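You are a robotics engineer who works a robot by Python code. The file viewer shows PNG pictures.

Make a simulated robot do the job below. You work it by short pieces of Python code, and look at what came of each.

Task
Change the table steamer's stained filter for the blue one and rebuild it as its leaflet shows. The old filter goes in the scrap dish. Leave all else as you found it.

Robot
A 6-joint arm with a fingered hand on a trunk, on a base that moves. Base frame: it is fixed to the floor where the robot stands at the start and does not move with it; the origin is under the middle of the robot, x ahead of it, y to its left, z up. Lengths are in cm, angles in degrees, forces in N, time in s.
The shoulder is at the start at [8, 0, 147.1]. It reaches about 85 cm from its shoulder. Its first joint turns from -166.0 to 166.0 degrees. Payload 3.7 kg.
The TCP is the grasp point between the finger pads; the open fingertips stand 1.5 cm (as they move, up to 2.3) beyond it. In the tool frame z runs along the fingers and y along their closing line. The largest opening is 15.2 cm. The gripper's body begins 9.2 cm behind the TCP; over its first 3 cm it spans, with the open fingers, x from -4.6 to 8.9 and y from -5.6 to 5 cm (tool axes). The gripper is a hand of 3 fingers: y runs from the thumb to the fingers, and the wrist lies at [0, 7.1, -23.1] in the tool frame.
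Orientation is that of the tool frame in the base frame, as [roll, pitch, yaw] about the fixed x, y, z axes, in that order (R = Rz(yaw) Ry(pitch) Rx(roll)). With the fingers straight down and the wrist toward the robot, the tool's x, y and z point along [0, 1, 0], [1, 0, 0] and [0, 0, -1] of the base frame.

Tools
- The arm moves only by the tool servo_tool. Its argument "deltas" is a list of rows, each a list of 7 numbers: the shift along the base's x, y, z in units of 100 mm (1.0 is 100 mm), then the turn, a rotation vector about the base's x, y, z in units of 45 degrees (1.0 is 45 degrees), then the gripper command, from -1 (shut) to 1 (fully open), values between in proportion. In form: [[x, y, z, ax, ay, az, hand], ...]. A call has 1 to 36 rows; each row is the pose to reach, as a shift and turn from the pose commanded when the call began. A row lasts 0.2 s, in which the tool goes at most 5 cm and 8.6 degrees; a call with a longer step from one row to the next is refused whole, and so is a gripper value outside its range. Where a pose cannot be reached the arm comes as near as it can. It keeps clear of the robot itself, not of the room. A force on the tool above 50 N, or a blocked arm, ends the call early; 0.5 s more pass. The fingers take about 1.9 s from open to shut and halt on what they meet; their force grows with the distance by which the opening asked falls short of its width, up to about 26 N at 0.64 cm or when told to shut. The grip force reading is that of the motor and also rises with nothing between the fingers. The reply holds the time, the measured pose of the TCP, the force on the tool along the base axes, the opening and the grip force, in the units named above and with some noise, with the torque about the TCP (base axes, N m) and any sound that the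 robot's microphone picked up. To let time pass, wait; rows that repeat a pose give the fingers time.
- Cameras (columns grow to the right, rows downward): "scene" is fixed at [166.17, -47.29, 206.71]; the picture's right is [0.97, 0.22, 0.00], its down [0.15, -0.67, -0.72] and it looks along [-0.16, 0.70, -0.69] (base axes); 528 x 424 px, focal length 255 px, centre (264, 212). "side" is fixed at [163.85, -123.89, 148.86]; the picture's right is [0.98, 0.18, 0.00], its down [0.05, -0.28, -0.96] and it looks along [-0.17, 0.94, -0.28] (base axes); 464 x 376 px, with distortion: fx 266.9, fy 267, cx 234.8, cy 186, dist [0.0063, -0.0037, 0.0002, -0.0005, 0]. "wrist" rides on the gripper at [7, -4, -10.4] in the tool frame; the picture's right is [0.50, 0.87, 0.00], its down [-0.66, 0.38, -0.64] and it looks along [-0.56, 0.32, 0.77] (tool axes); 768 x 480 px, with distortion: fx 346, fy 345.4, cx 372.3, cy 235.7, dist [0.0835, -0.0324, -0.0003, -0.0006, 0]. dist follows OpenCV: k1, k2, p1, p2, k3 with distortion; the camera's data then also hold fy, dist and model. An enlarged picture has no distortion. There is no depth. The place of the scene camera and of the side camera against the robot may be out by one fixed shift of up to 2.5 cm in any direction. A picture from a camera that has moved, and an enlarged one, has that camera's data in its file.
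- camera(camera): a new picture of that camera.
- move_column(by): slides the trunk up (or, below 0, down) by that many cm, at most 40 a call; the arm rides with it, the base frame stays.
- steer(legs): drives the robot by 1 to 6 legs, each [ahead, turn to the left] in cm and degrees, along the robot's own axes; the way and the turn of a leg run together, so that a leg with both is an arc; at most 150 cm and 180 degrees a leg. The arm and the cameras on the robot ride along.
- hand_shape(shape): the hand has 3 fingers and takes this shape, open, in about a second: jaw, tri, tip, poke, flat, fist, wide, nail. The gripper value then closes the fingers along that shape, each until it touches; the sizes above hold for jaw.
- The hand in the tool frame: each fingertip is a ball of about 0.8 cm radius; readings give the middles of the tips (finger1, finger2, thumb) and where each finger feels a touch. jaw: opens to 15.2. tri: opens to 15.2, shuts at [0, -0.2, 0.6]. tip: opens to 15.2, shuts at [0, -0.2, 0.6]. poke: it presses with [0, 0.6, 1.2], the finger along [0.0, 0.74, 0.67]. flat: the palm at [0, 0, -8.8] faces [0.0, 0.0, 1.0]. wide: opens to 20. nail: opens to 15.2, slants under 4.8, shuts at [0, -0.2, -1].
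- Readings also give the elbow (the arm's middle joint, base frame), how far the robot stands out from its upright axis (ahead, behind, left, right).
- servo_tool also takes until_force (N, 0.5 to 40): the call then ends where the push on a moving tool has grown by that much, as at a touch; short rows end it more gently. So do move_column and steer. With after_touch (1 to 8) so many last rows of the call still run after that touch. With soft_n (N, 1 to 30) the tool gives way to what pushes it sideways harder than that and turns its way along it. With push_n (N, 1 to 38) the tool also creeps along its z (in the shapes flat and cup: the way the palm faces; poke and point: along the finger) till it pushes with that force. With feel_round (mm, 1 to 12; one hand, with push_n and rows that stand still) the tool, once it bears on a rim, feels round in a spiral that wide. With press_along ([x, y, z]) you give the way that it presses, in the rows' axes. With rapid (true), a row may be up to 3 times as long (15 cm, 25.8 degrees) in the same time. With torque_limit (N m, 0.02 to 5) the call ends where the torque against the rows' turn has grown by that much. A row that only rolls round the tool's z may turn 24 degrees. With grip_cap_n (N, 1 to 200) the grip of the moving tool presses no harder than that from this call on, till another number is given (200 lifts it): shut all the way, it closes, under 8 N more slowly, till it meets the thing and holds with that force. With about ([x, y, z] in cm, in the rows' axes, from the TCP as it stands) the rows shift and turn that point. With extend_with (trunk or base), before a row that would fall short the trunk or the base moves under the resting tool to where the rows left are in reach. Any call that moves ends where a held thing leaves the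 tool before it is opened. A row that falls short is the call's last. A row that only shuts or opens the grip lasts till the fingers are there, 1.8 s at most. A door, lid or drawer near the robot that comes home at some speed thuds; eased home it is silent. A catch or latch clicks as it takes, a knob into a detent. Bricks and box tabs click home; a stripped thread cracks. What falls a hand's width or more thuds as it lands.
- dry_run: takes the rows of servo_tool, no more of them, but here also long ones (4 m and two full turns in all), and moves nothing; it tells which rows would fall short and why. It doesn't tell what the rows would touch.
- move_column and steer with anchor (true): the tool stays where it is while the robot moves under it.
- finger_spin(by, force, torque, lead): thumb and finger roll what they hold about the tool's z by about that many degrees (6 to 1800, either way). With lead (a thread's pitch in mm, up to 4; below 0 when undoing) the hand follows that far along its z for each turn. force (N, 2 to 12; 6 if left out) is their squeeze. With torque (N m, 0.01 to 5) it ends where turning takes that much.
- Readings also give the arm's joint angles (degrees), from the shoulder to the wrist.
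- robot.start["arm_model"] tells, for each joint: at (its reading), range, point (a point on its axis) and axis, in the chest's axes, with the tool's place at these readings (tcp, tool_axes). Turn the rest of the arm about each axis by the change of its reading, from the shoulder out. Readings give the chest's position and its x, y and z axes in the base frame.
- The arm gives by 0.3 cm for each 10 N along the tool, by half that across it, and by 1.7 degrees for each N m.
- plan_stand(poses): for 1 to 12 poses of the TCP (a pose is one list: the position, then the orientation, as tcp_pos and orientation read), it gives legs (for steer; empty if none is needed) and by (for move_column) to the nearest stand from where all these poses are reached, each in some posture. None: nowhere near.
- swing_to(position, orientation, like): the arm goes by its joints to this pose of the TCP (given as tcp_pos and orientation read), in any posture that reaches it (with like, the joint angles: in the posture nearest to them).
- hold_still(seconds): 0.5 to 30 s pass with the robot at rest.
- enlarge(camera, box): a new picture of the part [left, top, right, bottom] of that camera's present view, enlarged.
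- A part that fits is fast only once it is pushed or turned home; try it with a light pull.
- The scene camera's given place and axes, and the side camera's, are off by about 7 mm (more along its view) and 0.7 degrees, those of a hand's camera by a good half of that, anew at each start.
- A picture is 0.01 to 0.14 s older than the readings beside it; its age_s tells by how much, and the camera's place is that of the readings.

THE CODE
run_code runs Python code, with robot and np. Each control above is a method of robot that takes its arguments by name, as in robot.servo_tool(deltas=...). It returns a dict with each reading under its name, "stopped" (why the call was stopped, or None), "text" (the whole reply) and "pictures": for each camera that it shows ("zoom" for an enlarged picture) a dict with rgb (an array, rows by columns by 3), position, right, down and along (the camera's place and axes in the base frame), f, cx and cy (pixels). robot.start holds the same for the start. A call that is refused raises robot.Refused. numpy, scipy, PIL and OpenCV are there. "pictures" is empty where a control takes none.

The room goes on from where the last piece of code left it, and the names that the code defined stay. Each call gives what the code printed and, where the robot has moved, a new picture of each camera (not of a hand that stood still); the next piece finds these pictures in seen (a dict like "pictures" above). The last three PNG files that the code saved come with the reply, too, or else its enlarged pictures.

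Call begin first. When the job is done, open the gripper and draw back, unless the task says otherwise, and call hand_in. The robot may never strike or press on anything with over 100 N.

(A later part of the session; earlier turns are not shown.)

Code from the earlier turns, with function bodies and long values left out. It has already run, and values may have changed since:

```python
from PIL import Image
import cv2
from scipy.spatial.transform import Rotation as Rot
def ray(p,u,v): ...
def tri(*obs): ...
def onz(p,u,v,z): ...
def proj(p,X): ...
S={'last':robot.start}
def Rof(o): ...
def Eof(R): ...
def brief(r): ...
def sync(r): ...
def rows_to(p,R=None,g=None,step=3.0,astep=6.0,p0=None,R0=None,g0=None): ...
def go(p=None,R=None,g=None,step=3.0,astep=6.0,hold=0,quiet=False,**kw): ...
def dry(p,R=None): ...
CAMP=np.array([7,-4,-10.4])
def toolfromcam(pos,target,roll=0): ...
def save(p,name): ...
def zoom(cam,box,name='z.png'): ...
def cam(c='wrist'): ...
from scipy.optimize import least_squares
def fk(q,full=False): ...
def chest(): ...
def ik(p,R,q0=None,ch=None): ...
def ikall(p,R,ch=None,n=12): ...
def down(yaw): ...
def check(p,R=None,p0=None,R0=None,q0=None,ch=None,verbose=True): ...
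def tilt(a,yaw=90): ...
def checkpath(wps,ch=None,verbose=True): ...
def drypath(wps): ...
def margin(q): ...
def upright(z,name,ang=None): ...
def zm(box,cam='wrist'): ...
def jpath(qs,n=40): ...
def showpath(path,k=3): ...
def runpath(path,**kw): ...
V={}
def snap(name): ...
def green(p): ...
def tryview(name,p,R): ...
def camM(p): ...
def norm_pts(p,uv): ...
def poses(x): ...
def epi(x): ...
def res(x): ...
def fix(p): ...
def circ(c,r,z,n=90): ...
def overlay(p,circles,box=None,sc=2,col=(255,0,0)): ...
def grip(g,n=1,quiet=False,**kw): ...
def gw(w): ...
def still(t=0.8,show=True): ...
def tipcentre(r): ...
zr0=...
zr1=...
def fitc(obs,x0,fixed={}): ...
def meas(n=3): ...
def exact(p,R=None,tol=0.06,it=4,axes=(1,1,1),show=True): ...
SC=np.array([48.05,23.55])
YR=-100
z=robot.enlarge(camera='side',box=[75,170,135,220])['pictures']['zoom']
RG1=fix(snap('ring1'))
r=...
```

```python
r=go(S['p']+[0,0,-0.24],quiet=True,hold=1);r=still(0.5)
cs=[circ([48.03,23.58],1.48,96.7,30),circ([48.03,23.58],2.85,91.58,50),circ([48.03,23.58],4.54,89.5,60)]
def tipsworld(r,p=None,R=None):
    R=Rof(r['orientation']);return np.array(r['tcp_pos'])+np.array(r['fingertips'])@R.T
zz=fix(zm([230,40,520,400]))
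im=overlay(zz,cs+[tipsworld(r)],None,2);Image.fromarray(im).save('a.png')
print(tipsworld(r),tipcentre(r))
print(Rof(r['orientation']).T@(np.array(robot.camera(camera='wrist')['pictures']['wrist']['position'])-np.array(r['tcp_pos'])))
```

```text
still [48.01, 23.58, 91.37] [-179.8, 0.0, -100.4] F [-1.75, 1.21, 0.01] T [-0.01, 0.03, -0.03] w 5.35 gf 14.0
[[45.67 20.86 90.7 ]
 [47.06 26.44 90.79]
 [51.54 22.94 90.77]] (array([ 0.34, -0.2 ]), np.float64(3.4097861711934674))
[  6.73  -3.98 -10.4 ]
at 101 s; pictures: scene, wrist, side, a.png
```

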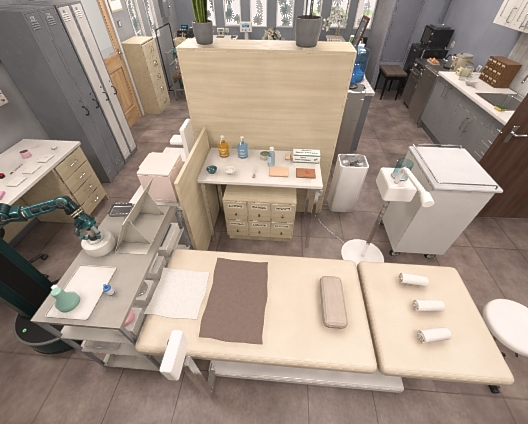

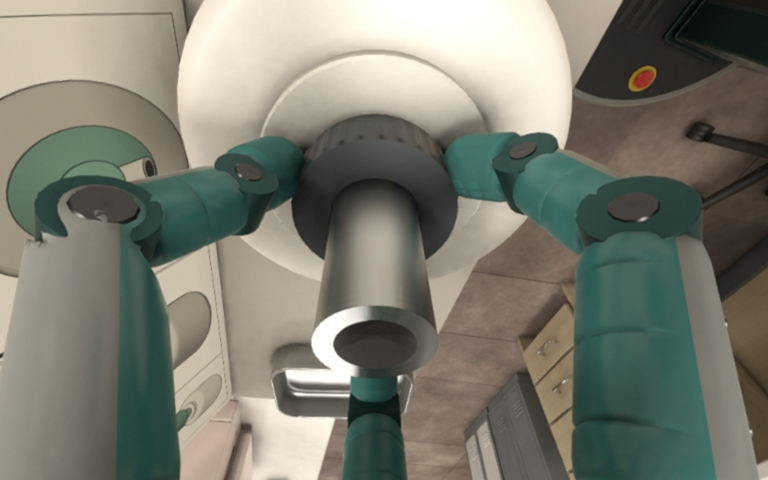

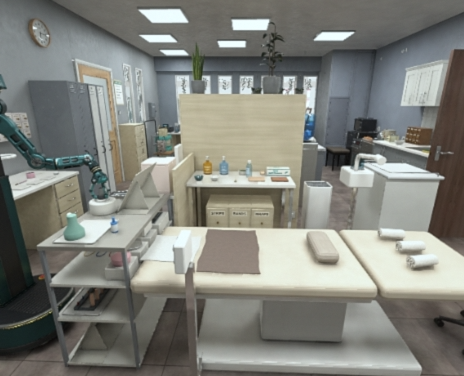

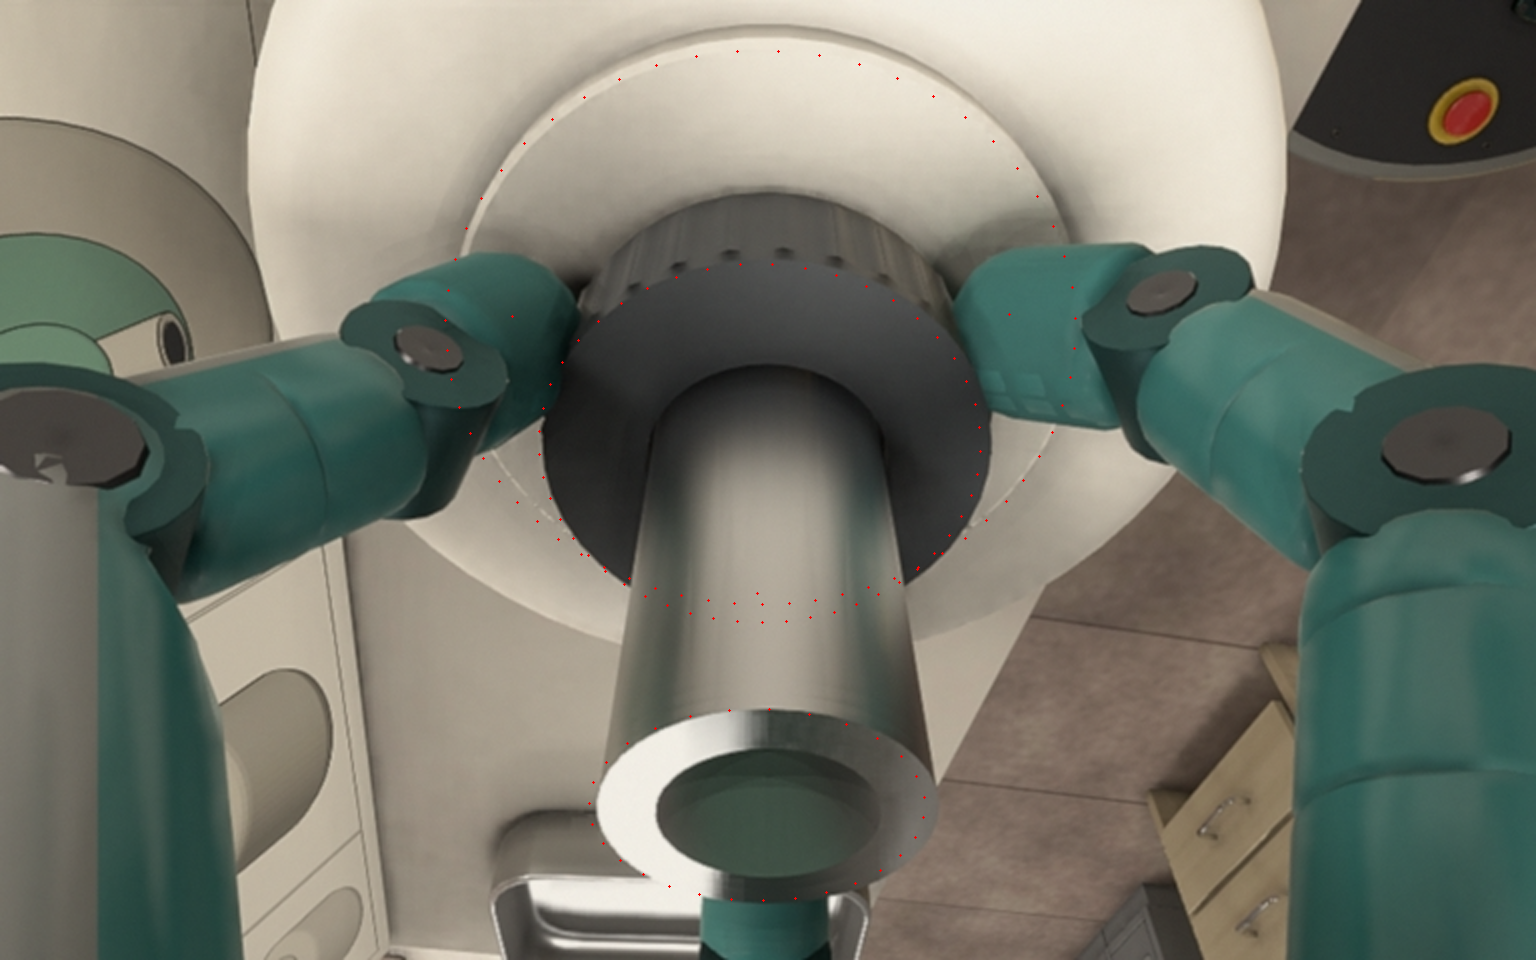

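```python
a30=np.radians(30);a40=np.radians(40)
rt=np.array([np.sin(a30),np.cos(a30),0]);al=np.array([-np.cos(a30)*np.sin(a40),np.sin(a30)*np.sin(a40),np.cos(a40)]);CAMR=np.stack([rt,np.cross(al,rt),al],1)
def camtcp(p):
    R=Rot.from_matrix(camM(p)@CAMR.T).as_matrix();return np.array(p['position'])-R@CAMP,R
for k,p in V.items():
    if 'tcp' in p:
        t,R=camtcp(p);print(k,t,p['tcp'],t-p['tcp'],Eof(R))
for i in range(4):
    r=still(0.5);t,R=camtcp(cam());print('   ',t,Eof(R),r['chest position'])
```

```text
v0 [ 45.99  27.11 112.98] [ 46.  27. 113.] [-0.01  0.11 -0.02] [179.89  -0.07 -85.16]
v1 [ 49.83  13.87 110.13] [ 50.  14. 110.] [-0.17 -0.13  0.13] [179.88  -0.11 -99.88]
v2 [51.96  8.12 98.97] [52.  8. 99.] [-0.04  0.12 -0.03] [ 179.72    0.06 -110.1 ]
v3 [ 53.93  -3.85 103.03] [ 54.  -4. 103.] [-0.07  0.15  0.03] [-179.84   -0.02 -125.11]
v4 [56.   -7.77 99.98] [ 56.  -8. 100.] [ 0.    0.23 -0.02] [ 179.9     0.04 -159.86]
v5 [ 51.84   2.32 105.93] [ 52.   2. 106.] [-0.16  0.32 -0.07] [-179.95   -0.04 -149.96]
h0 [ 48.14  23.53 103.98] [ 48.05  23.55 104.  ] [ 0.09 -0.02 -0.02] [179.95  -0.16 -85.89]
hg [47.96 23.6  98.59] [48.05 23.55 98.6 ] [-0.09  0.05 -0.01] [179.88  -0.27 -85.96]
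r0 [ 52.37  10.24 104.15] [ 52.  10. 104.] [0.37 0.24 0.15] [-179.87    0.19 -110.22]
r1 [ 48.3   23.79 102.11] [ 48.05  23.55 102.  ] [0.25 0.24 0.11] [-179.95   -0.07  -86.27]
ring0 [48.02 24.   91.24] [48.05 23.55 91.4 ] [-0.03  0.45 -0.16] [-179.77    0.01 -100.5 ]
ring1 [48.02 24.03 91.18] [48.05 23.55 91.4 ] [-0.03  0.48 -0.22] [-179.76    0.   -100.46]
still [48.01, 23.58, 91.37] [-179.8, 0.0, -100.4] F [-1.4, 1.45, -0.04] T [-0.02, 0.01, 0.02] w 5.34 gf 13.9
    [47.99 23.91 91.36] [-179.88    0.02 -100.36] [-0.02, 0.04, 147.14]
still [48.01, 23.58, 91.37] [-179.8, 0.0, -100.4] F [-1.17, 1.82, -0.1] T [0.01, -0.02, 0.0] w 5.34 gf 14.0
    [47.99 23.91 91.36] [-179.87    0.01 -100.35] [-0.02, 0.04, 147.14]
still [48.01, 23.58, 91.37] [-179.8, 0.0, -100.4] F [-1.24, 1.84, -0.37] T [0.03, -0.04, 0.0] w 5.34 gf 14.0
    [47.99 23.91 91.36] [-179.88    0.01 -100.36] [-0.02, 0.04, 147.14]
still [48.01, 23.58, 91.37] [-179.8, 0.0, -100.4] F [-0.97, 1.74, -0.01] T [0.0, -0.03, 0.03] w 5.34 gf 14.3
    [47.99 23.91 91.36] [-179.88    0.01 -100.36] [-0.02, 0.04, 147.14]
at 103 s; pictures: scene, wrist, side
```

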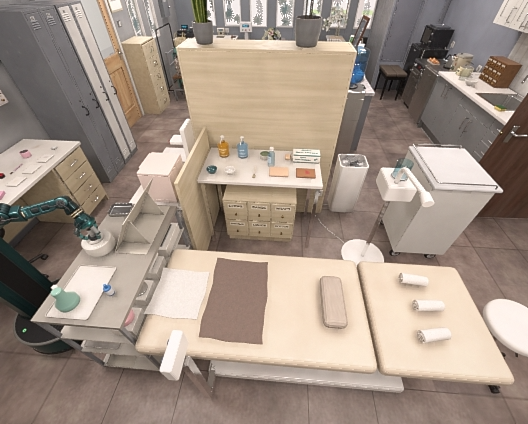

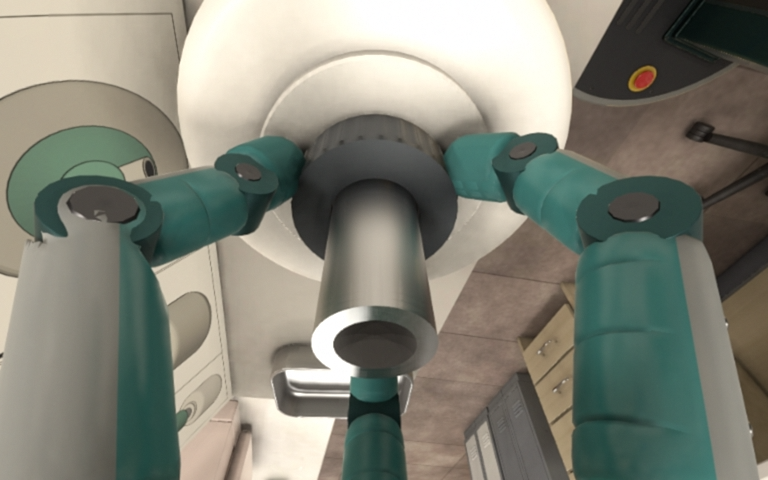

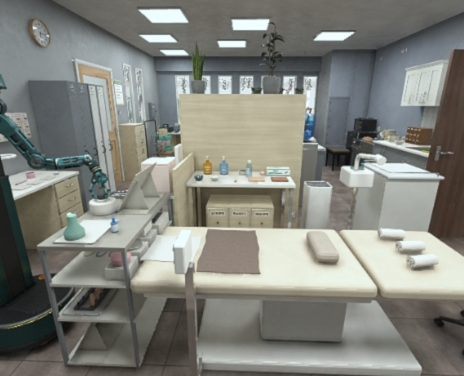

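```python
def cmeas():
    robot.servo_tool(deltas=[[0,0,0,0,0,0,float(S['g'])]]);return camtcp(cam())
def nudge(d,rv=(0,0,0),n=2,**kw):
    row=[float(x) for x in list(np.array(d)/10)+list(np.array(rv)/45)+[S['g']]]
    r=robot.servo_tool(deltas=[row]*n,**kw);S['last']=r;return r
def exact(p,R=None,tol=0.07,it=4,show=True):
    p=np.array(p,float);R=S['R'] if R is None else R
    for i in range(it):
        m,Rm=cmeas();d=(p-m);rv=Rot.from_matrix(R@Rm.T).as_rotvec(degrees=True)
        if np.linalg.norm(d)<tol and np.linalg.norm(rv)<0.3: break
        assert np.linalg.norm(d)<1.5
        nudge(d*0.8,rv*0.6)
    m,Rm=cmeas();S['p']=p.copy();S['R']=R.copy()
    if show: print('exact',m,Eof(Rm),'it',i,'reading',S['last']['tcp_pos'])
    return m
def heard(r): return [l for l in r['text'].split('\n') if 'heard' in l]
grip(gw(7.2),1,quiet=True)
exact([*SC,91.3],down(-100))
r=grip(-1,2,grip_cap_n=18);print(tipcentre(r));r=still()
A0=fix(snap('ring2'))
for i in range(5):
    r=go(None,Rot.from_euler('z',3,degrees=True).as_matrix()@S['R'],astep=1.5,quiet=True,torque_limit=0.6);print(heard(r));r=still(0.5)
    if abs(r['wrist_torque'][2])>0.5: break
```

```text
exact [48.17 23.73 91.34] [-179.78   -0.08  -99.78] it 3 reading [47.94, 23.41, 91.34]
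clock:109.5 | tcp_pos:[47.98, 23.43, 91.29] | orientation:[-179.8, -0.1, -99.8] | wrist_force:[0.5, 0.6, -0.4] | wrist_torque:[-0.05, 0.04, -0.03] | grip_width:5.32 | grasp_force:18.2 | joint angles:[-36.8, 19.8, 0.0, 74.2, -30.7, -67.1, -128.2] | STOP: None
   > mean force: [0.47, -0.15, 0.08]
   > touch: [[2.51, 1.37, 0.63], [-2.26, 1.34, 0.56], [0.04, -2.96, 0.57]]
   > joints allow a turn about the tool's z of: [90.0, -30.0]
   tips [[2.98, 1.62, 0.69], [-2.8, 1.65, 0.65], [0.05, -3.43, 0.64]]
(array([ 0.08, -0.07]), np.float64(3.3570702661094125))
still [47.97, 23.42, 91.29] [-179.8, -0.2, -99.8] F [0.79, 0.51, 0.13] T [-0.03, -0.03, 0.01] w 5.26 gf 17.1
[]
still [48.08, 23.48, 91.39] [-179.7, -0.3, -96.9] F [-0.98, 2.53, -0.1] T [-0.01, -0.01, -0.05] w 5.29 gf 18.2
[]
still [48.07, 23.47, 91.4] [-179.6, -0.3, -93.8] F [-0.67, 2.92, 0.18] T [-0.02, -0.01, -0.06] w 5.29 gf 17.9
[]
still [48.06, 23.48, 91.39] [-179.8, -0.4, -90.8] F [-0.13, 0.78, 0.59] T [0.02, -0.05, -0.02] w 5.27 gf 18.1
[]
still [48.06, 23.45, 91.41] [-179.7, -0.4, -87.9] F [-0.83, 2.45, -0.46] T [0.03, 0.01, -0.03] w 5.26 gf 18.1
[]
still [48.05, 23.45, 91.4] [-179.7, -0.3, -84.9] F [-1.14, 2.3, -0.31] T [0.01, 0.0, 0.0] w 5.26 gf 17.8
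at 119 s; pictures: scene, wrist, side, ring2.png
```

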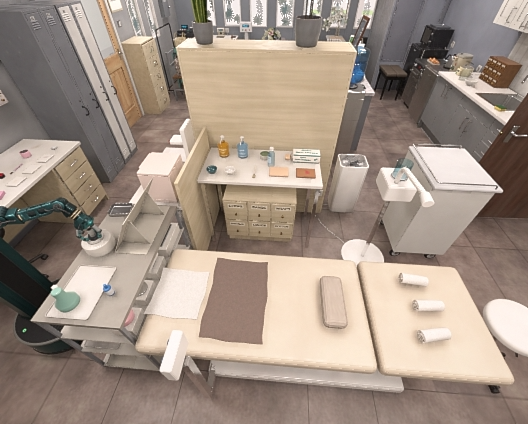

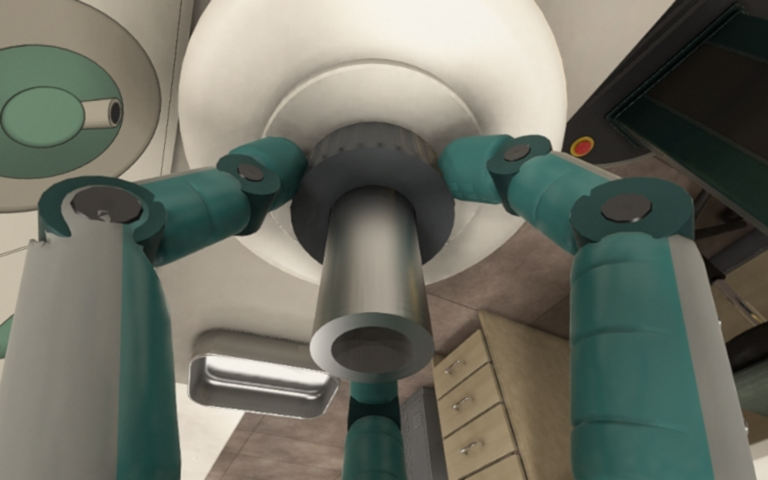

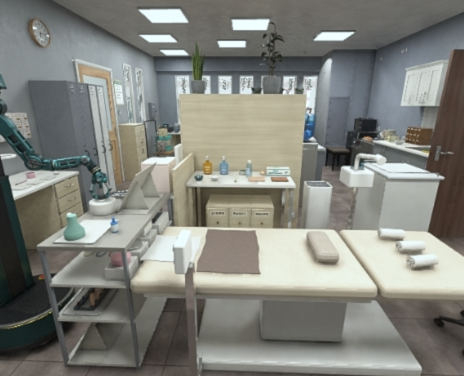

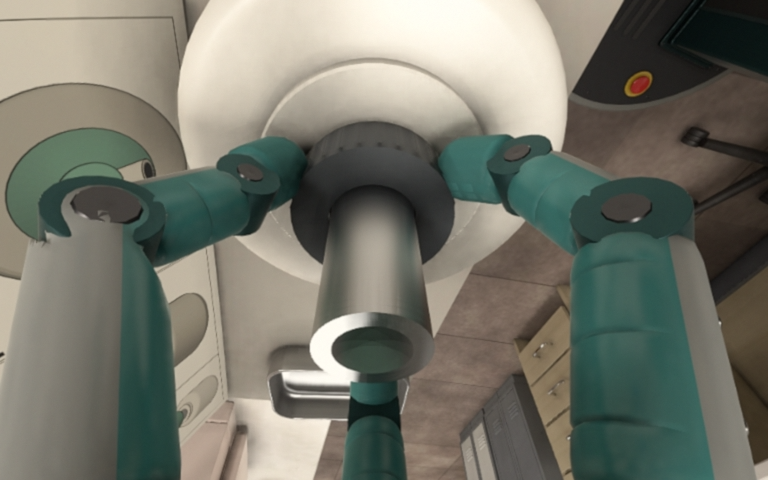

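```python
z0=robot.enlarge(camera='side',box=[75,170,135,220])['pictures']['zoom']
for i in range(6):
    r=go(S['p']+[0,0,0.1],quiet=True,hold=1);h=heard(r);print(h);r=still(0.5);print(heard(r))
    if r['mean force'][2]<-10 or h or heard(r): break
z1=robot.enlarge(camera='side',box=[75,170,135,220])['pictures']['zoom']
Image.fromarray(np.hstack([z0['rgb'],z1['rgb']])).save('a.png')
```

```text
[]
still [48.05, 23.44, 91.41] [-179.8, -0.2, -84.9] F [-1.17, 2.06, 0.5] T [-0.01, -0.02, -0.02] w 5.29 gf 18.1
[]
[]
still [48.05, 23.44, 91.43] [179.9, -0.3, -84.8] F [0.17, 3.16, -3.59] T [0.04, 0.03, -0.04] w 5.33 gf 18.4
[]
[]
still [48.0, 23.48, 91.42] [179.9, -0.3, -84.8] F [0.27, 2.88, -5.3] T [0.02, -0.02, -0.02] w 5.32 gf 17.1
[]
[]
still [47.99, 23.48, 91.43] [179.8, -0.3, -84.8] F [0.73, 3.56, -7.4] T [0.05, -0.03, -0.02] w 5.31 gf 18.0
[]
[]
still [47.99, 23.48, 91.43] [179.8, -0.3, -84.8] F [0.39, 3.67, -7.44] T [0.08, -0.01, 0.0] w 5.31 gf 17.9
[]
[]
still [47.98, 23.48, 91.45] [179.8, -0.3, -84.8] F [1.33, 3.76, -9.23] T [0.08, -0.04, -0.03] w 5.34 gf 17.7
[]
at 127 s; pictures: scene, wrist, side, a.png
```

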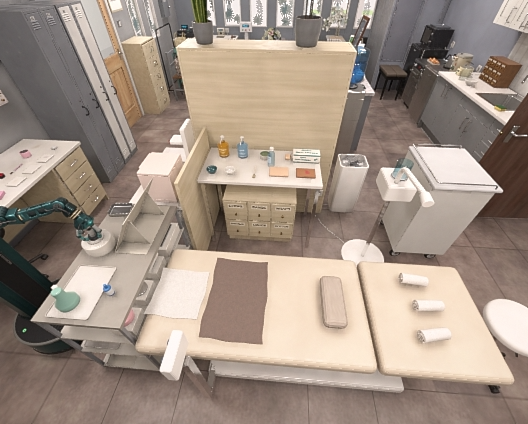

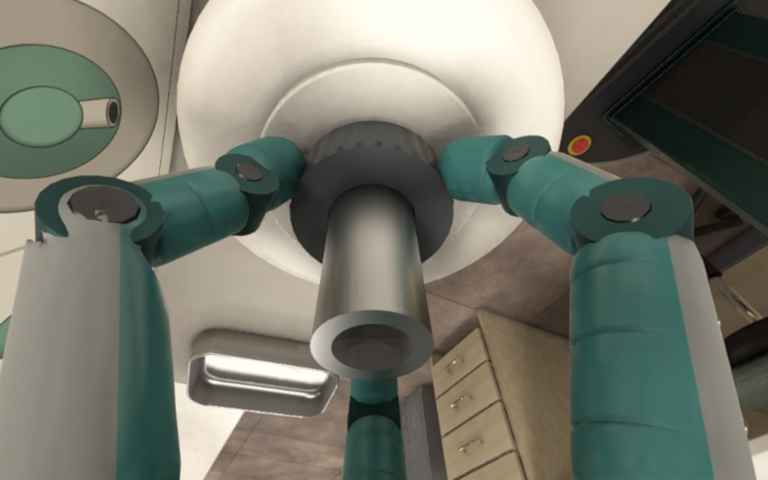

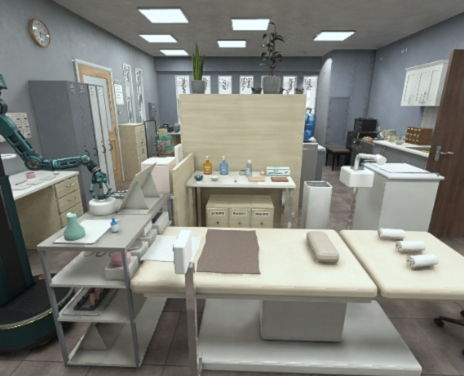

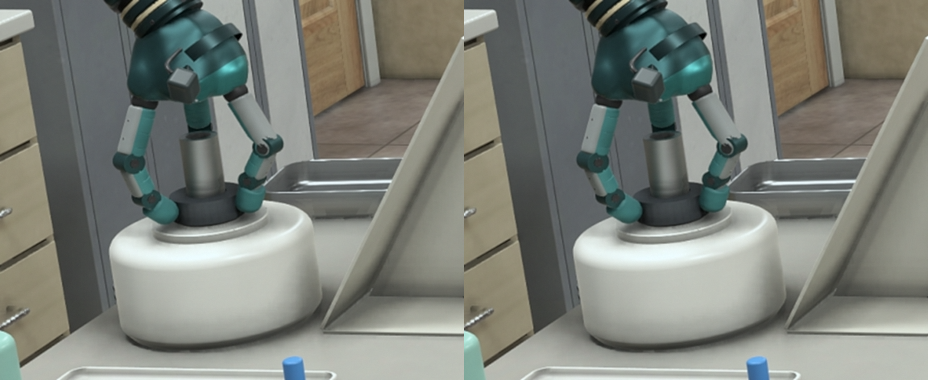

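```python
go(S['p']+[0,0,-0.55],quiet=True,hold=1);still(0.5)
grip(gw(7.2),1,quiet=True)
def ringpic(name=None):
    z=fix(zm([250,50,500,290]));
    if name: save(z,name)
    return z
Za=ringpic()
print(checkpath([([*SC,91.3],down(-165))]))
go([*SC,91.45],down(-165),astep=8,quiet=True)
exact([48.0,23.5,91.3],down(-165))
r=grip(-1,2,grip_cap_n=18);print(tipcentre(r));r=still()
Zb=ringpic()
for i in range(8):
    r=go(None,Rot.from_euler('z',10,degrees=True).as_matrix()@S['R'],astep=2.5,quiet=True,torque_limit=0.5);h=heard(r);r2=still(0.5)
    if h or r['stopped']: print(h);break
Zc=ringpic()
Image.fromarray(np.vstack([Zb['rgb'],Zc['rgb']])).save('a.png')
```

```text
still [47.99, 23.5, 91.4] [-180.0, -0.3, -84.8] F [-0.69, 0.25, -1.09] T [0.03, 0.04, -0.03] w 5.35 gf 18.5
check: worst err 0.00 max step 7.2 end q [-38.45  37.66   0.    42.64 -36.45 -97.07 -65.68]
3.219123818283682e-13
exact [47.93 23.51 91.2 ] [ 179.89   -0.09 -164.94] it 3 reading [47.92, 23.27, 91.5]
clock:139.6 | tcp_pos:[47.91, 23.28, 91.49] | orientation:[-179.9, -0.2, -164.7] | wrist_force:[-1.6, -0.4, 0.1] | wrist_torque:[-0.02, -0.05, 0.01] | grip_width:5.26 | grasp_force:18.3 | joint angles:[-38.4, 36.8, 0.0, 44.5, -36.6, -97.9, -66.6] | STOP: None
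   > mean force: [-0.11, 0.0, 0.13]
   > touch: [[2.26, 1.23, 0.61], [-2.69, 1.44, 0.64], [-0.09, -3.02, 0.58]]
   > joints allow a turn about the tool's z of: [20.0, -100.0]
   tips [[2.67, 1.47, 0.52], [-3.15, 1.81, 0.64], [-0.07, -3.52, 0.55]]
(array([-0.34, -0.12]), np.float64(3.408109810029514))
still [47.91, 23.29, 91.49] [180.0, -0.2, -164.8] F [-2.58, -0.46, -0.09] T [-0.01, 0.0, 0.04] w 5.26 gf 18.3
still [47.91, 23.23, 91.5] [-180.0, 0.0, -155.3] F [-3.34, 0.92, -0.51] T [-0.01, 0.06, -0.05] w 5.26 gf 18.1
still [47.92, 23.22, 91.47] [-180.0, -0.2, -145.2] F [-2.56, -1.01, -0.64] T [-0.06, 0.03, -0.03] w 5.27 gf 18.1
still [47.94, 23.17, 91.48] [179.9, -0.2, -135.2] F [-4.16, -0.62, -0.26] T [-0.06, 0.0, -0.02] w 5.28 gf 18.0
still [47.86, 23.24, 91.46] [180.0, -0.1, -125.1] F [-3.44, -1.76, -0.4] T [-0.05, 0.03, -0.06] w 5.27 gf 17.8
still [47.89, 23.21, 91.45] [-179.9, -0.4, -115.1] F [-4.61, -2.89, -0.11] T [-0.02, 0.01, -0.02] w 5.28 gf 17.9
still [47.87, 23.12, 91.48] [-180.0, -0.5, -105.3] F [-2.16, -3.99, -0.09] T [0.01, -0.01, -0.04] w 5.28 gf 18.4
still [47.91, 23.09, 91.5] [179.9, -0.4, -95.2] F [-2.21, -3.64, -2.45] T [0.0, -0.05, -0.04] w 5.28 gf 17.7
still [48.1, 23.05, 91.4] [179.8, -0.3, -84.9] F [-2.31, -3.78, -2.43] T [-0.02, -0.02, -0.05] w 5.28 gf 18.4
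at 155 s; pictures: scene, wrist, side, a.png
```

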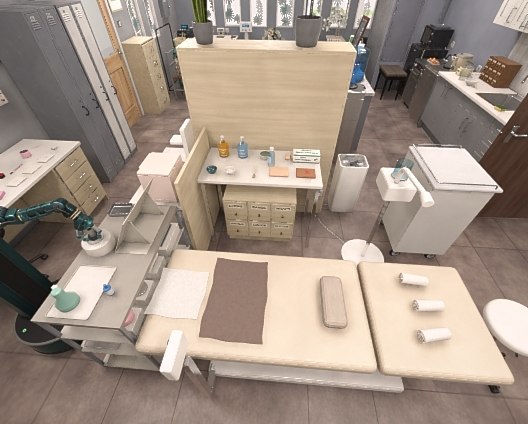

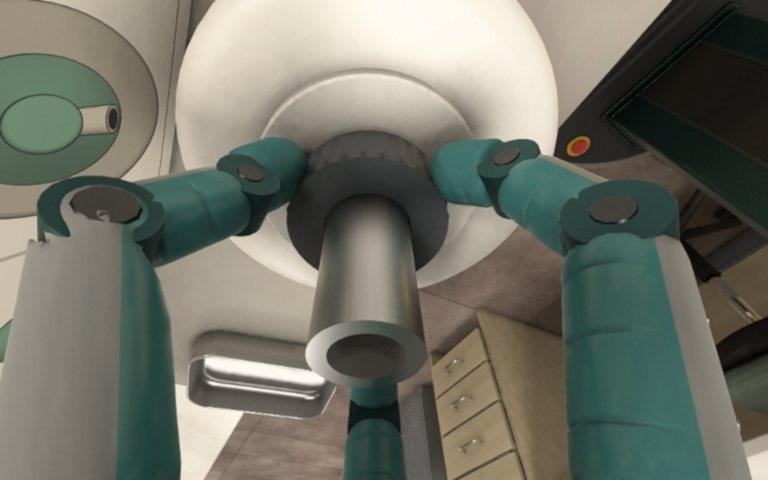

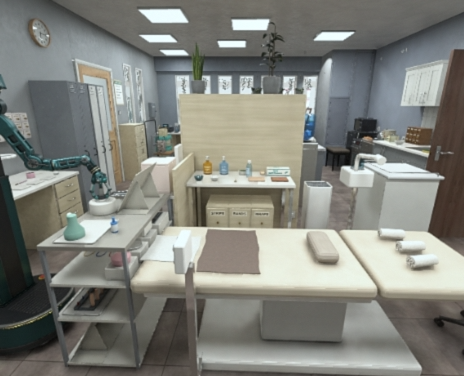

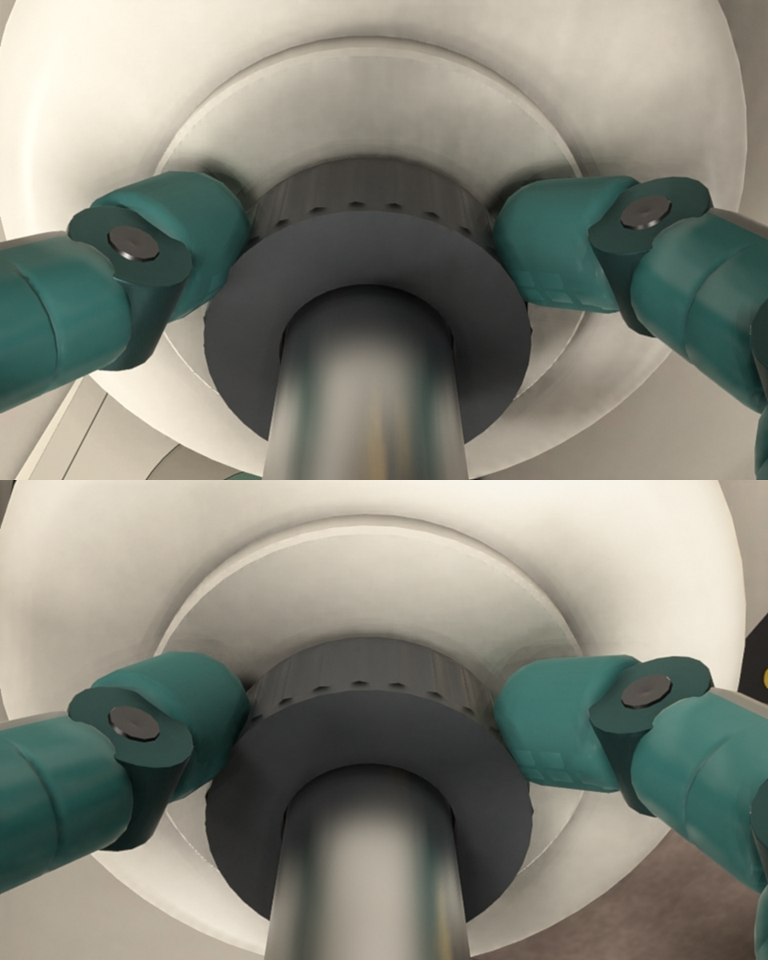

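```python
grip(gw(7.2),1,quiet=True)
go([48.05,23.55,91.3],down(-100),quiet=True)
exact([48.05,23.6,91.3],down(-100))
Zd=ringpic('zd.png')
z2=robot.enlarge(camera='side',box=[75,170,135,220])['pictures']['zoom']
Image.fromarray(np.hstack([z0['rgb'],z2['rgb']])).save('a.png')
Image.fromarray(np.vstack([Za['rgb'],Zd['rgb']])).save('b.png')
```

```text
exact [48.09 23.66 91.11] [ 179.88    0.02 -100.3 ] it 3 reading [48.0, 23.45, 91.32]
at 162 s; pictures: scene, wrist, side, zd.png, a.png, b.png
```

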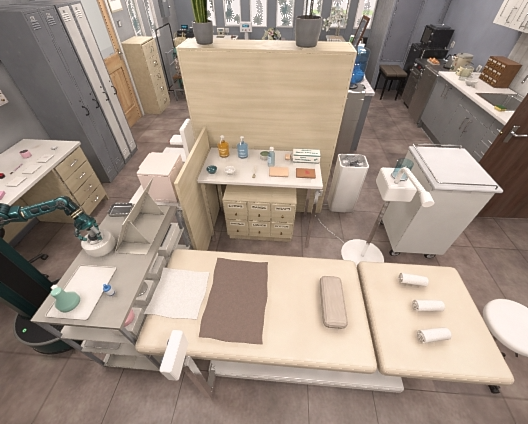

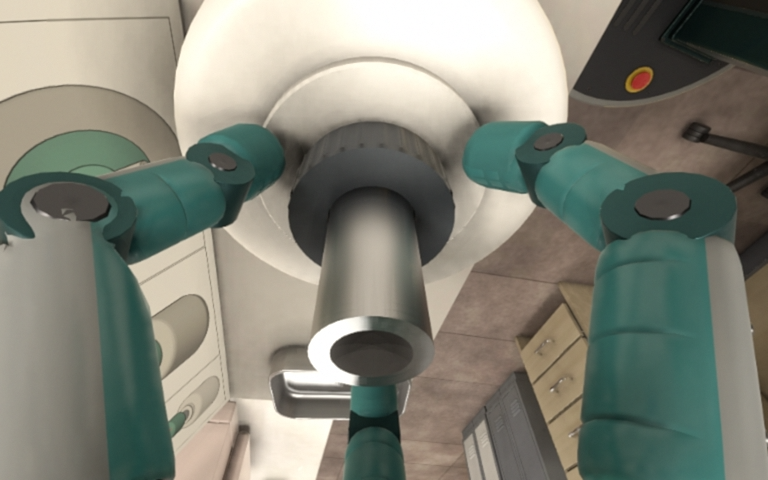

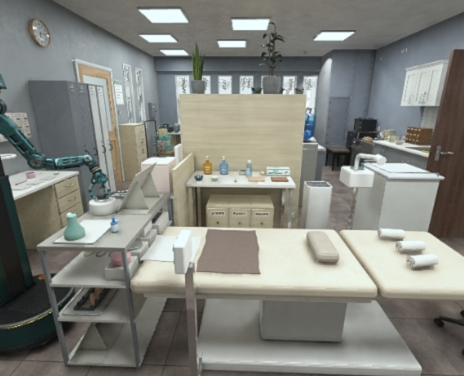

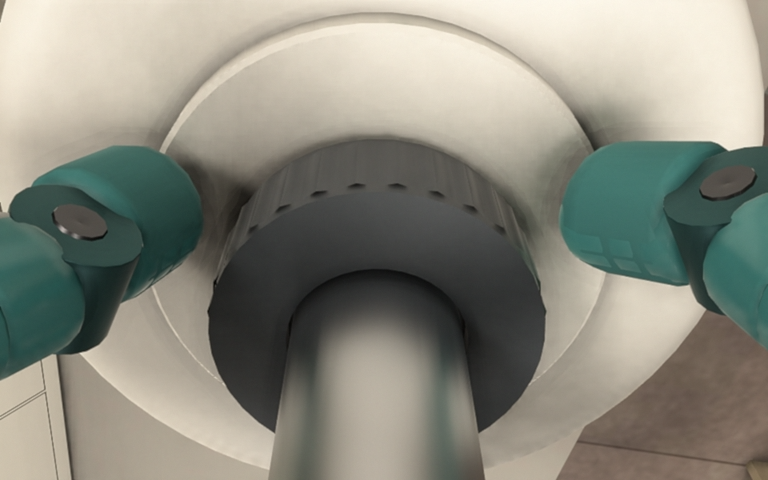

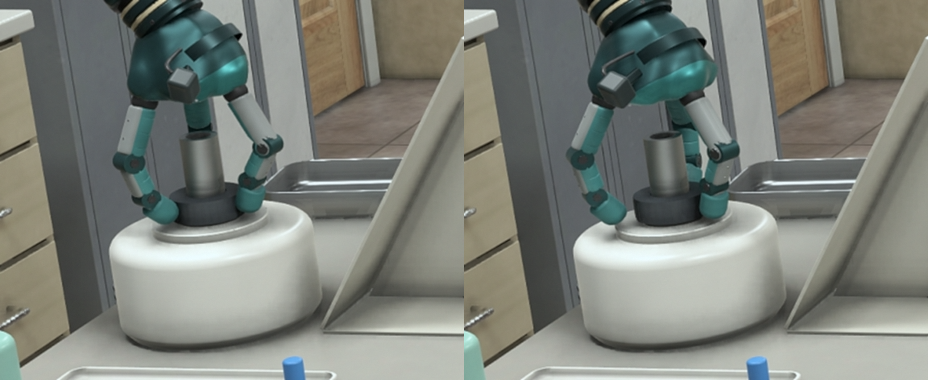

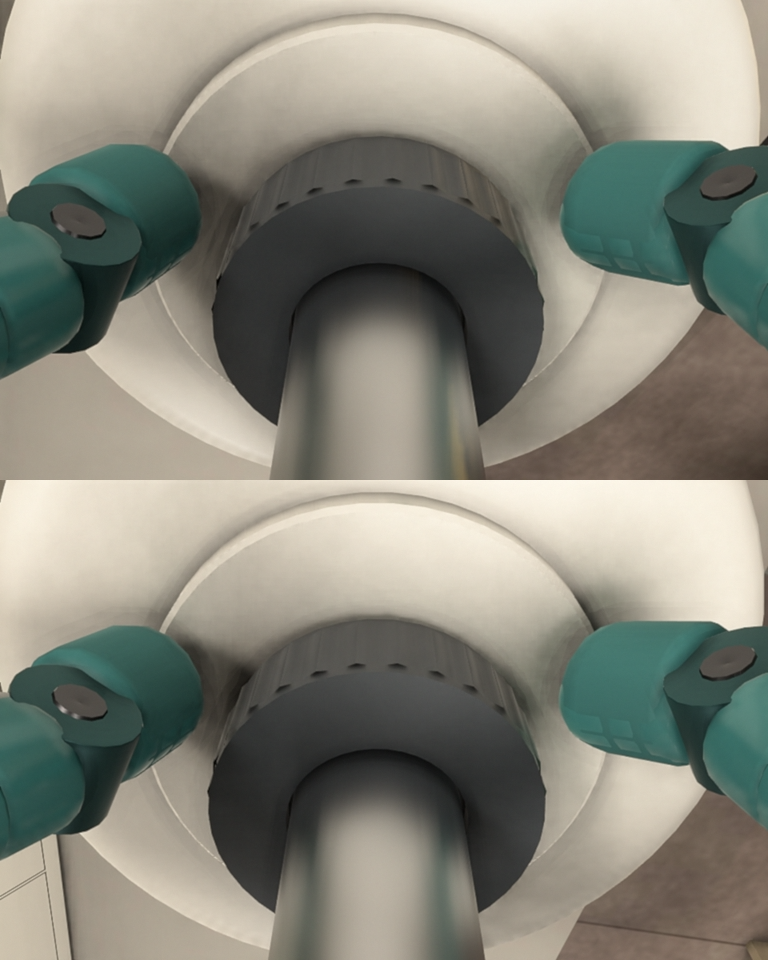

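```python
def tipoff(n=3):
    cs=[];
    for i in range(n):
        r=nudge([0,0,0],n=1);cs.append(tipcentre(r)[0])
    c_=np.mean(cs,0);return (Rof(r['orientation'])@np.r_[c_,0])*[1,1,0],c_
def cgrip(wopen,cap,tol=0.12,it=3):
    for i in range(it):
        r=grip(-1,2,quiet=True,grip_cap_n=cap);d,c_=tipoff();print('  tip offset',c_,'w',S['last']['grip_width'],'tcp',S['last']['tcp_pos'])
        if np.linalg.norm(d)<tol or i==it-1: break
        grip(gw(wopen),1,quiet=True);nudge(d);S['p']=S['p']+d*0
    return r
TURN=95
def stroke(y0,y1,z=91.35,tl=0.4,cap=16,dzper=0.0):
    global TURN
    grip(gw(7.2),1,quiet=True)
    go([*SC,z+0.1],down(y0),astep=8,quiet=True);go([*SC,z],quiet=True)
    cgrip(6.6,cap)
    n=int(abs(y1-y0)/10+.5);st=(y1-y0)/n;log=[]
    for i in range(n):
        r=go(None,Rot.from_euler('z',st,degrees=True).as_matrix()@S['R'],astep=2.5,quiet=True,torque_limit=tl);h=heard(r);r2=still(0.5,False);TURN+=st
        f=np.array(r2['mean force']);log.append((round(f[0],1),round(f[1],1),round(f[2],1),r2['wrist_torque'][2],r2['tcp_pos'][2]))
        if h or r['stopped'] or heard(r2): print('EVENT',h,heard(r2),r['stopped']);print(log);return False
        d=np.where(np.abs(f)>1.0,f*np.array([0.015,0.015,0.025]),0)
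        if np.any(d): nudge(d,n=1)
    print(TURN,[tuple(float(x) for x in l) for l in log]);return True
ok=stroke(-165,-85)
ok=ok and stroke(-165,-85)
ok=ok and stroke(-165,-85)
Ze=ringpic('ze.png')
z3=robot.enlarge(camera='side',box=[75,170,135,220])['pictures']['zoom']
Image.fromarray(np.hstack([z0['rgb'],z3['rgb']])).save('a.png')
```

```text
tip offset [-0.14 -0.17] w 5.48 tcp [47.84, 23.46, 91.32]
  tip offset [-0.06 -0.05] w 5.42 tcp [48.16, 23.38, 91.26]
175.0 [(-1.3, -0.5, -2.7, -0.05, 91.29), (-2.2, -0.8, -1.4, -0.01, 91.29), (-1.3, 2.0, -2.2, -0.01, 91.29), (-0.4, -0.6, 0.2, -0.05, 91.26), (0.0, -0.3, 2.2, 0.0, 91.25), (0.6, -0.4, 0.6, 0.02, 91.24), (-0.2, -0.5, 0.2, -0.04, 91.25), (-0.1, -0.5, -0.0, -0.03, 91.25)]
  tip offset [-0.05 -0.01] w 5.49 tcp [48.07, 23.39, 91.21]
255.0 [(-0.5, -0.2, 0.2, -0.05, 91.21), (-0.6, -0.4, -2.3, -0.05, 91.25), (-0.8, -0.3, 0.3, -0.01, 91.24), (-0.1, -0.8, -0.1, -0.06, 91.23), (0.7, -0.2, 0.6, -0.02, 91.23), (0.1, -0.0, 0.1, -0.02, 91.24), (0.0, -2.8, 2.0, -0.02, 91.23), (-0.3, -0.4, 0.4, -0.02, 91.25)]
  tip offset [-0.11  0.04] w 5.32 tcp [48.09, 23.15, 91.16]
335.0 [(-0.4, -0.7, 0.1, 0.04, 91.15), (-0.2, -0.6, -0.1, 0.0, 91.16), (0.4, -2.7, 0.2, 0.0, 91.16), (0.1, -1.8, -0.5, 0.02, 91.19), (0.1, -2.5, 0.4, -0.03, 91.22), (1.0, -0.1, 0.1, -0.01, 91.23), (0.3, -0.3, 0.4, -0.05, 91.24), (1.8, 0.0, 0.1, -0.01, 91.23)]
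at 243 s; pictures: scene, wrist, side, ze.png, a.png
```

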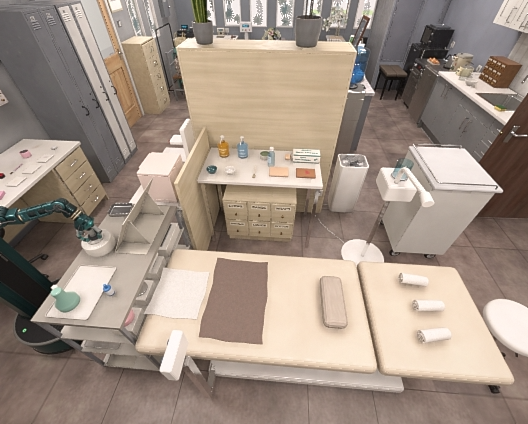

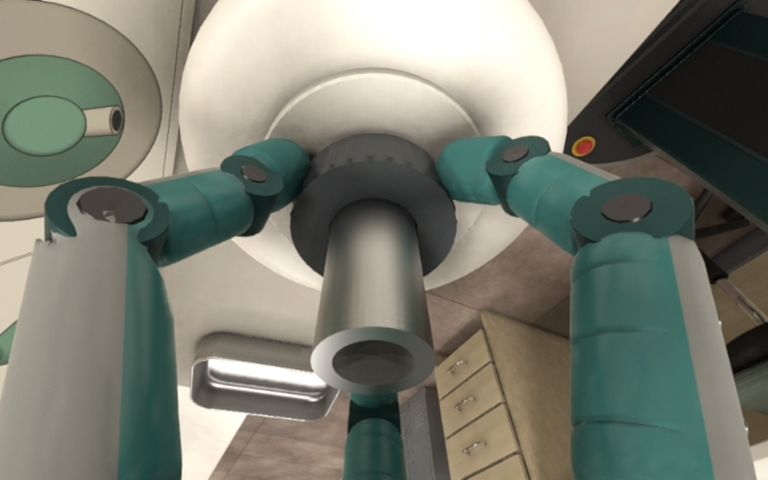

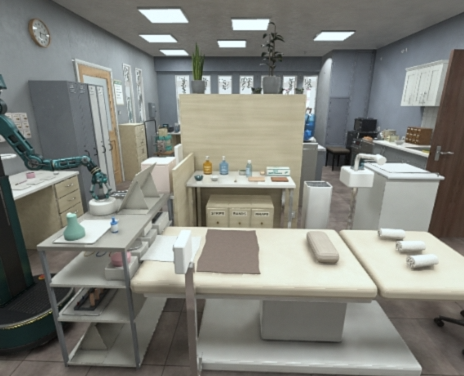

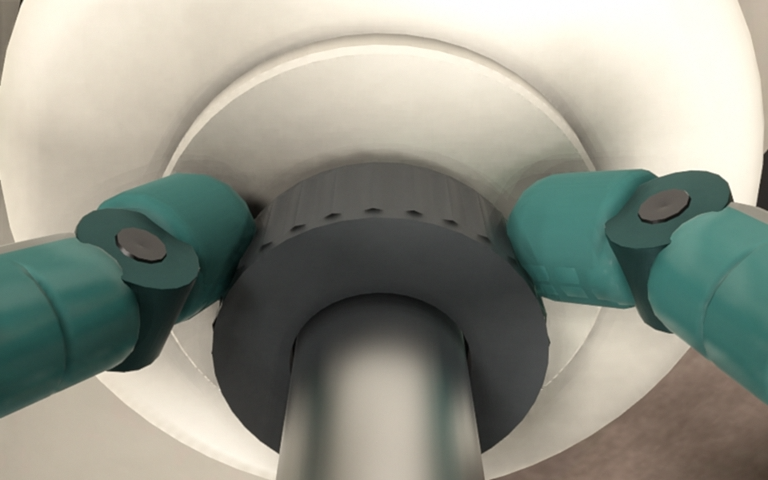

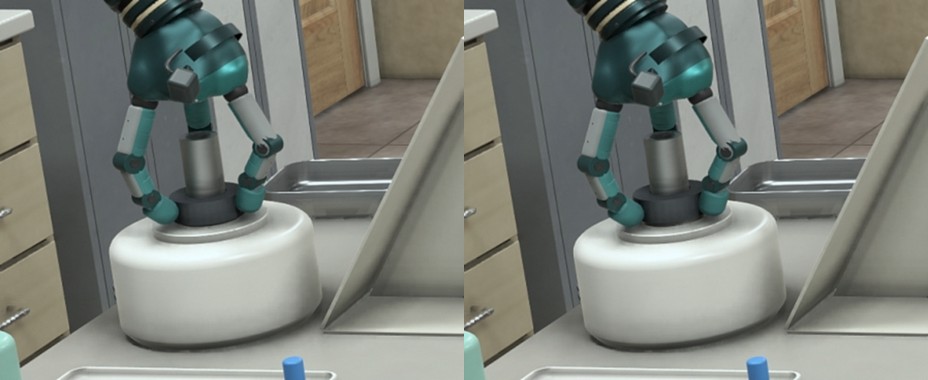

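```python
grip(-1,2,quiet=True,grip_cap_n=22)
r=still(0.5);zstart=r['tcp_pos'][2]
for i in range(12):
    r=go(S['p']+[0,0,0.1],quiet=True,hold=1);h=heard(r);r=still(0.5);h+=heard(r)
    if h: print(h)
    f=np.array(r['mean force'])
    if f[2]<-18 or h or r['tcp_pos'][2]-zstart>0.35: break
    d=np.where(np.abs(f)>1.5,f*np.array([0.015,0.015,0]),0)
    if np.any(d): nudge(d,n=1)
z1=robot.enlarge(camera='side',box=[75,170,135,220])['pictures']['zoom']
Image.fromarray(np.hstack([z0['rgb'],z1['rgb']])).save('a.png')
```

```text
still [48.24, 23.16, 91.21] [-179.8, -0.2, -85.2] F [2.33, 0.27, -0.02] T [0.05, -0.07, -0.04] w 5.28 gf 22.2
still [48.24, 23.15, 91.22] [-179.8, -0.2, -85.2] F [2.82, 0.12, -1.55] T [0.05, -0.12, 0.01] w 5.28 gf 22.3
still [48.25, 23.16, 91.24] [-179.9, -0.2, -85.2] F [0.24, -0.38, -4.7] T [0.04, -0.06, -0.05] w 5.28 gf 22.5
still [48.27, 23.18, 91.27] [-179.9, -0.3, -85.2] F [-1.29, -0.27, -7.62] T [-0.05, -0.07, -0.01] w 5.24 gf 22.0
still [48.26, 23.17, 91.28] [-179.9, -0.3, -85.2] F [-0.17, -0.38, -7.97] T [-0.01, -0.07, -0.03] w 5.24 gf 22.5
still [48.18, 23.32, 91.36] [-179.9, -0.3, -85.2] F [-0.03, 1.99, -10.11] T [-0.01, -0.08, -0.05] w 5.24 gf 21.5
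still [48.2, 23.33, 91.39] [180.0, -0.3, -85.3] F [-2.15, -1.43, -13.16] T [-0.01, 0.02, -0.02] w 5.25 gf 21.8
still [48.2, 23.33, 91.4] [-179.9, -0.3, -85.3] F [-0.31, -1.47, -13.59] T [-0.01, -0.06, 0.0] w 5.23 gf 22.0
still [48.28, 23.22, 91.3] [180.0, -0.3, -85.3] F [-0.08, -1.35, -15.64] T [0.09, -0.03, -0.05] w 5.15 gf 21.2
still [48.28, 23.22, 91.32] [179.9, -0.3, -85.3] F [-0.42, -0.82, -18.27] T [0.06, -0.02, -0.03] w 5.12 gf 21.9
at 259 s; pictures: scene, wrist, side, a.png
```

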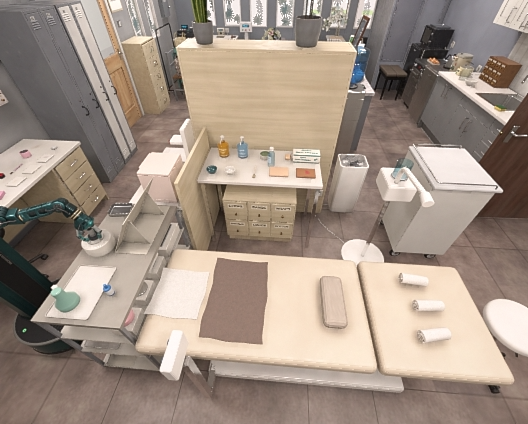

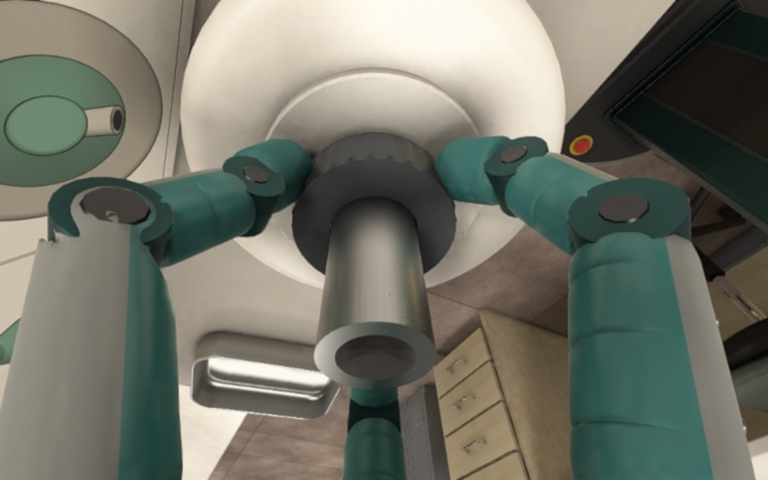

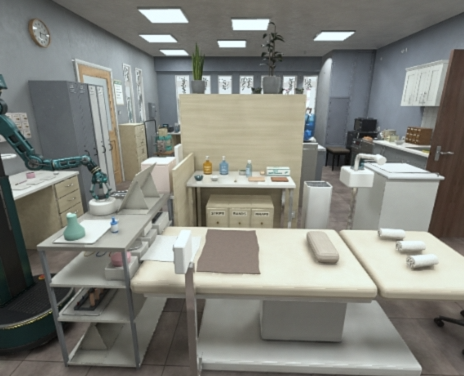

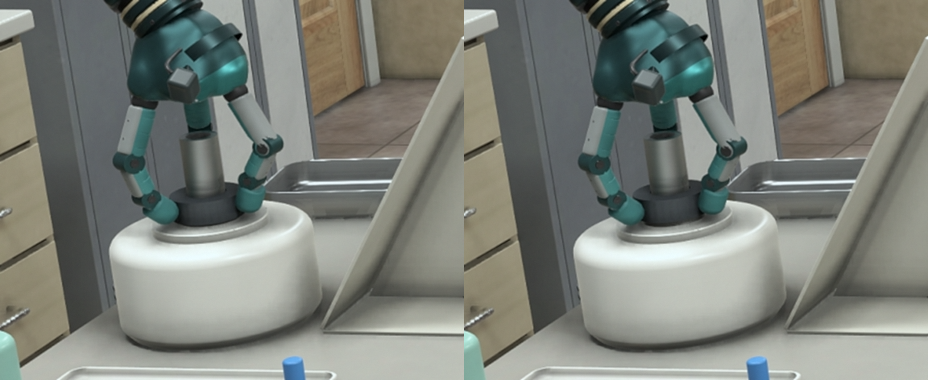

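```python
go(S['p']+[0,0,-0.85],quiet=True,hold=1);still(0.5)
A1=fix(snap('ring3'))
ims=[cv2.resize(p['rgb'][40:400,290:460],None,fx=3,fy=3,interpolation=cv2.INTER_CUBIC) for p in (A0,A1)]
Image.fromarray(np.hstack(ims)).save('a.png')
from scipy.ndimage import gaussian_filter1d
def edges(p,u0=370,u1=377):
    g=p['rgb'].astype(float).mean(2)[:,u0:u1].mean(1);d=np.abs(gaussian_filter1d(g,0.8,order=1));out=[]
    for i in range(30,400):
        if d[i]>d[i-1] and d[i]>=d[i+1] and d[i]>2.0:
            o=0.5*(d[i-1]-d[i+1])/(d[i-1]-2*d[i]+d[i+1]);out.append((round(float(i+o),2),int(d[i])))
    return out
for p in (RG1,A0,A1): print(edges(p))
```

```text
still [48.15, 23.18, 91.16] [-179.8, -0.2, -85.2] F [-4.2, -2.83, -0.33] T [0.02, 0.03, -0.03] w 5.13 gf 22.6
[(38.74, 3), (44.4, 2), (48.62, 22), (53.92, 25), (94.72, 2), (98.32, 2), (101.02, 2), (113.15, 26), (116.65, 2), (177.77, 10), (181.5, 2), (182.57, 2), (189.08, 3), (196.33, 2), (198.67, 3), (202.74, 3), (206.12, 3), (207.55, 3), (211.01, 3), (214.05, 3), (216.97, 3), (222.19, 2), (305.32, 32), (319.75, 14), (322.9, 2), (334.67, 4), (338.91, 3), (368.42, 10), (378.21, 7), (391.18, 2)]
[(45.81, 3), (52.04, 3), (56.98, 20), (62.44, 23), (67.17, 2), (106.45, 2), (116.94, 8), (120.49, 23), (124.03, 2), (183.97, 9), (189.02, 2), (195.35, 3), (201.21, 3), (205.41, 3), (210.05, 3), (213.75, 3), (217.3, 3), (311.61, 22), (318.29, 3), (320.61, 3), (325.94, 17), (329.11, 2), (340.83, 5), (345.44, 3), (373.07, 10), (382.74, 6)]
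[(52.27, 2), (55.37, 2), (58.98, 2), (64.02, 5), (67.3, 16), (73.32, 22), (77.72, 2), (109.87, 2), (113.18, 2), (120.3, 4), (128.79, 7), (132.69, 12), (155.2, 2), (160.44, 3), (197.27, 5), (202.47, 2), (209.09, 4), (215.43, 3), (219.07, 3), (221.2, 3), (223.82, 3), (227.24, 3), (232.69, 3), (325.01, 32), (338.34, 12), (340.98, 2), (353.18, 5), (357.54, 3), (383.39, 7)]
at 260 s; pictures: scene, wrist, side, ring3.png, a.png
```

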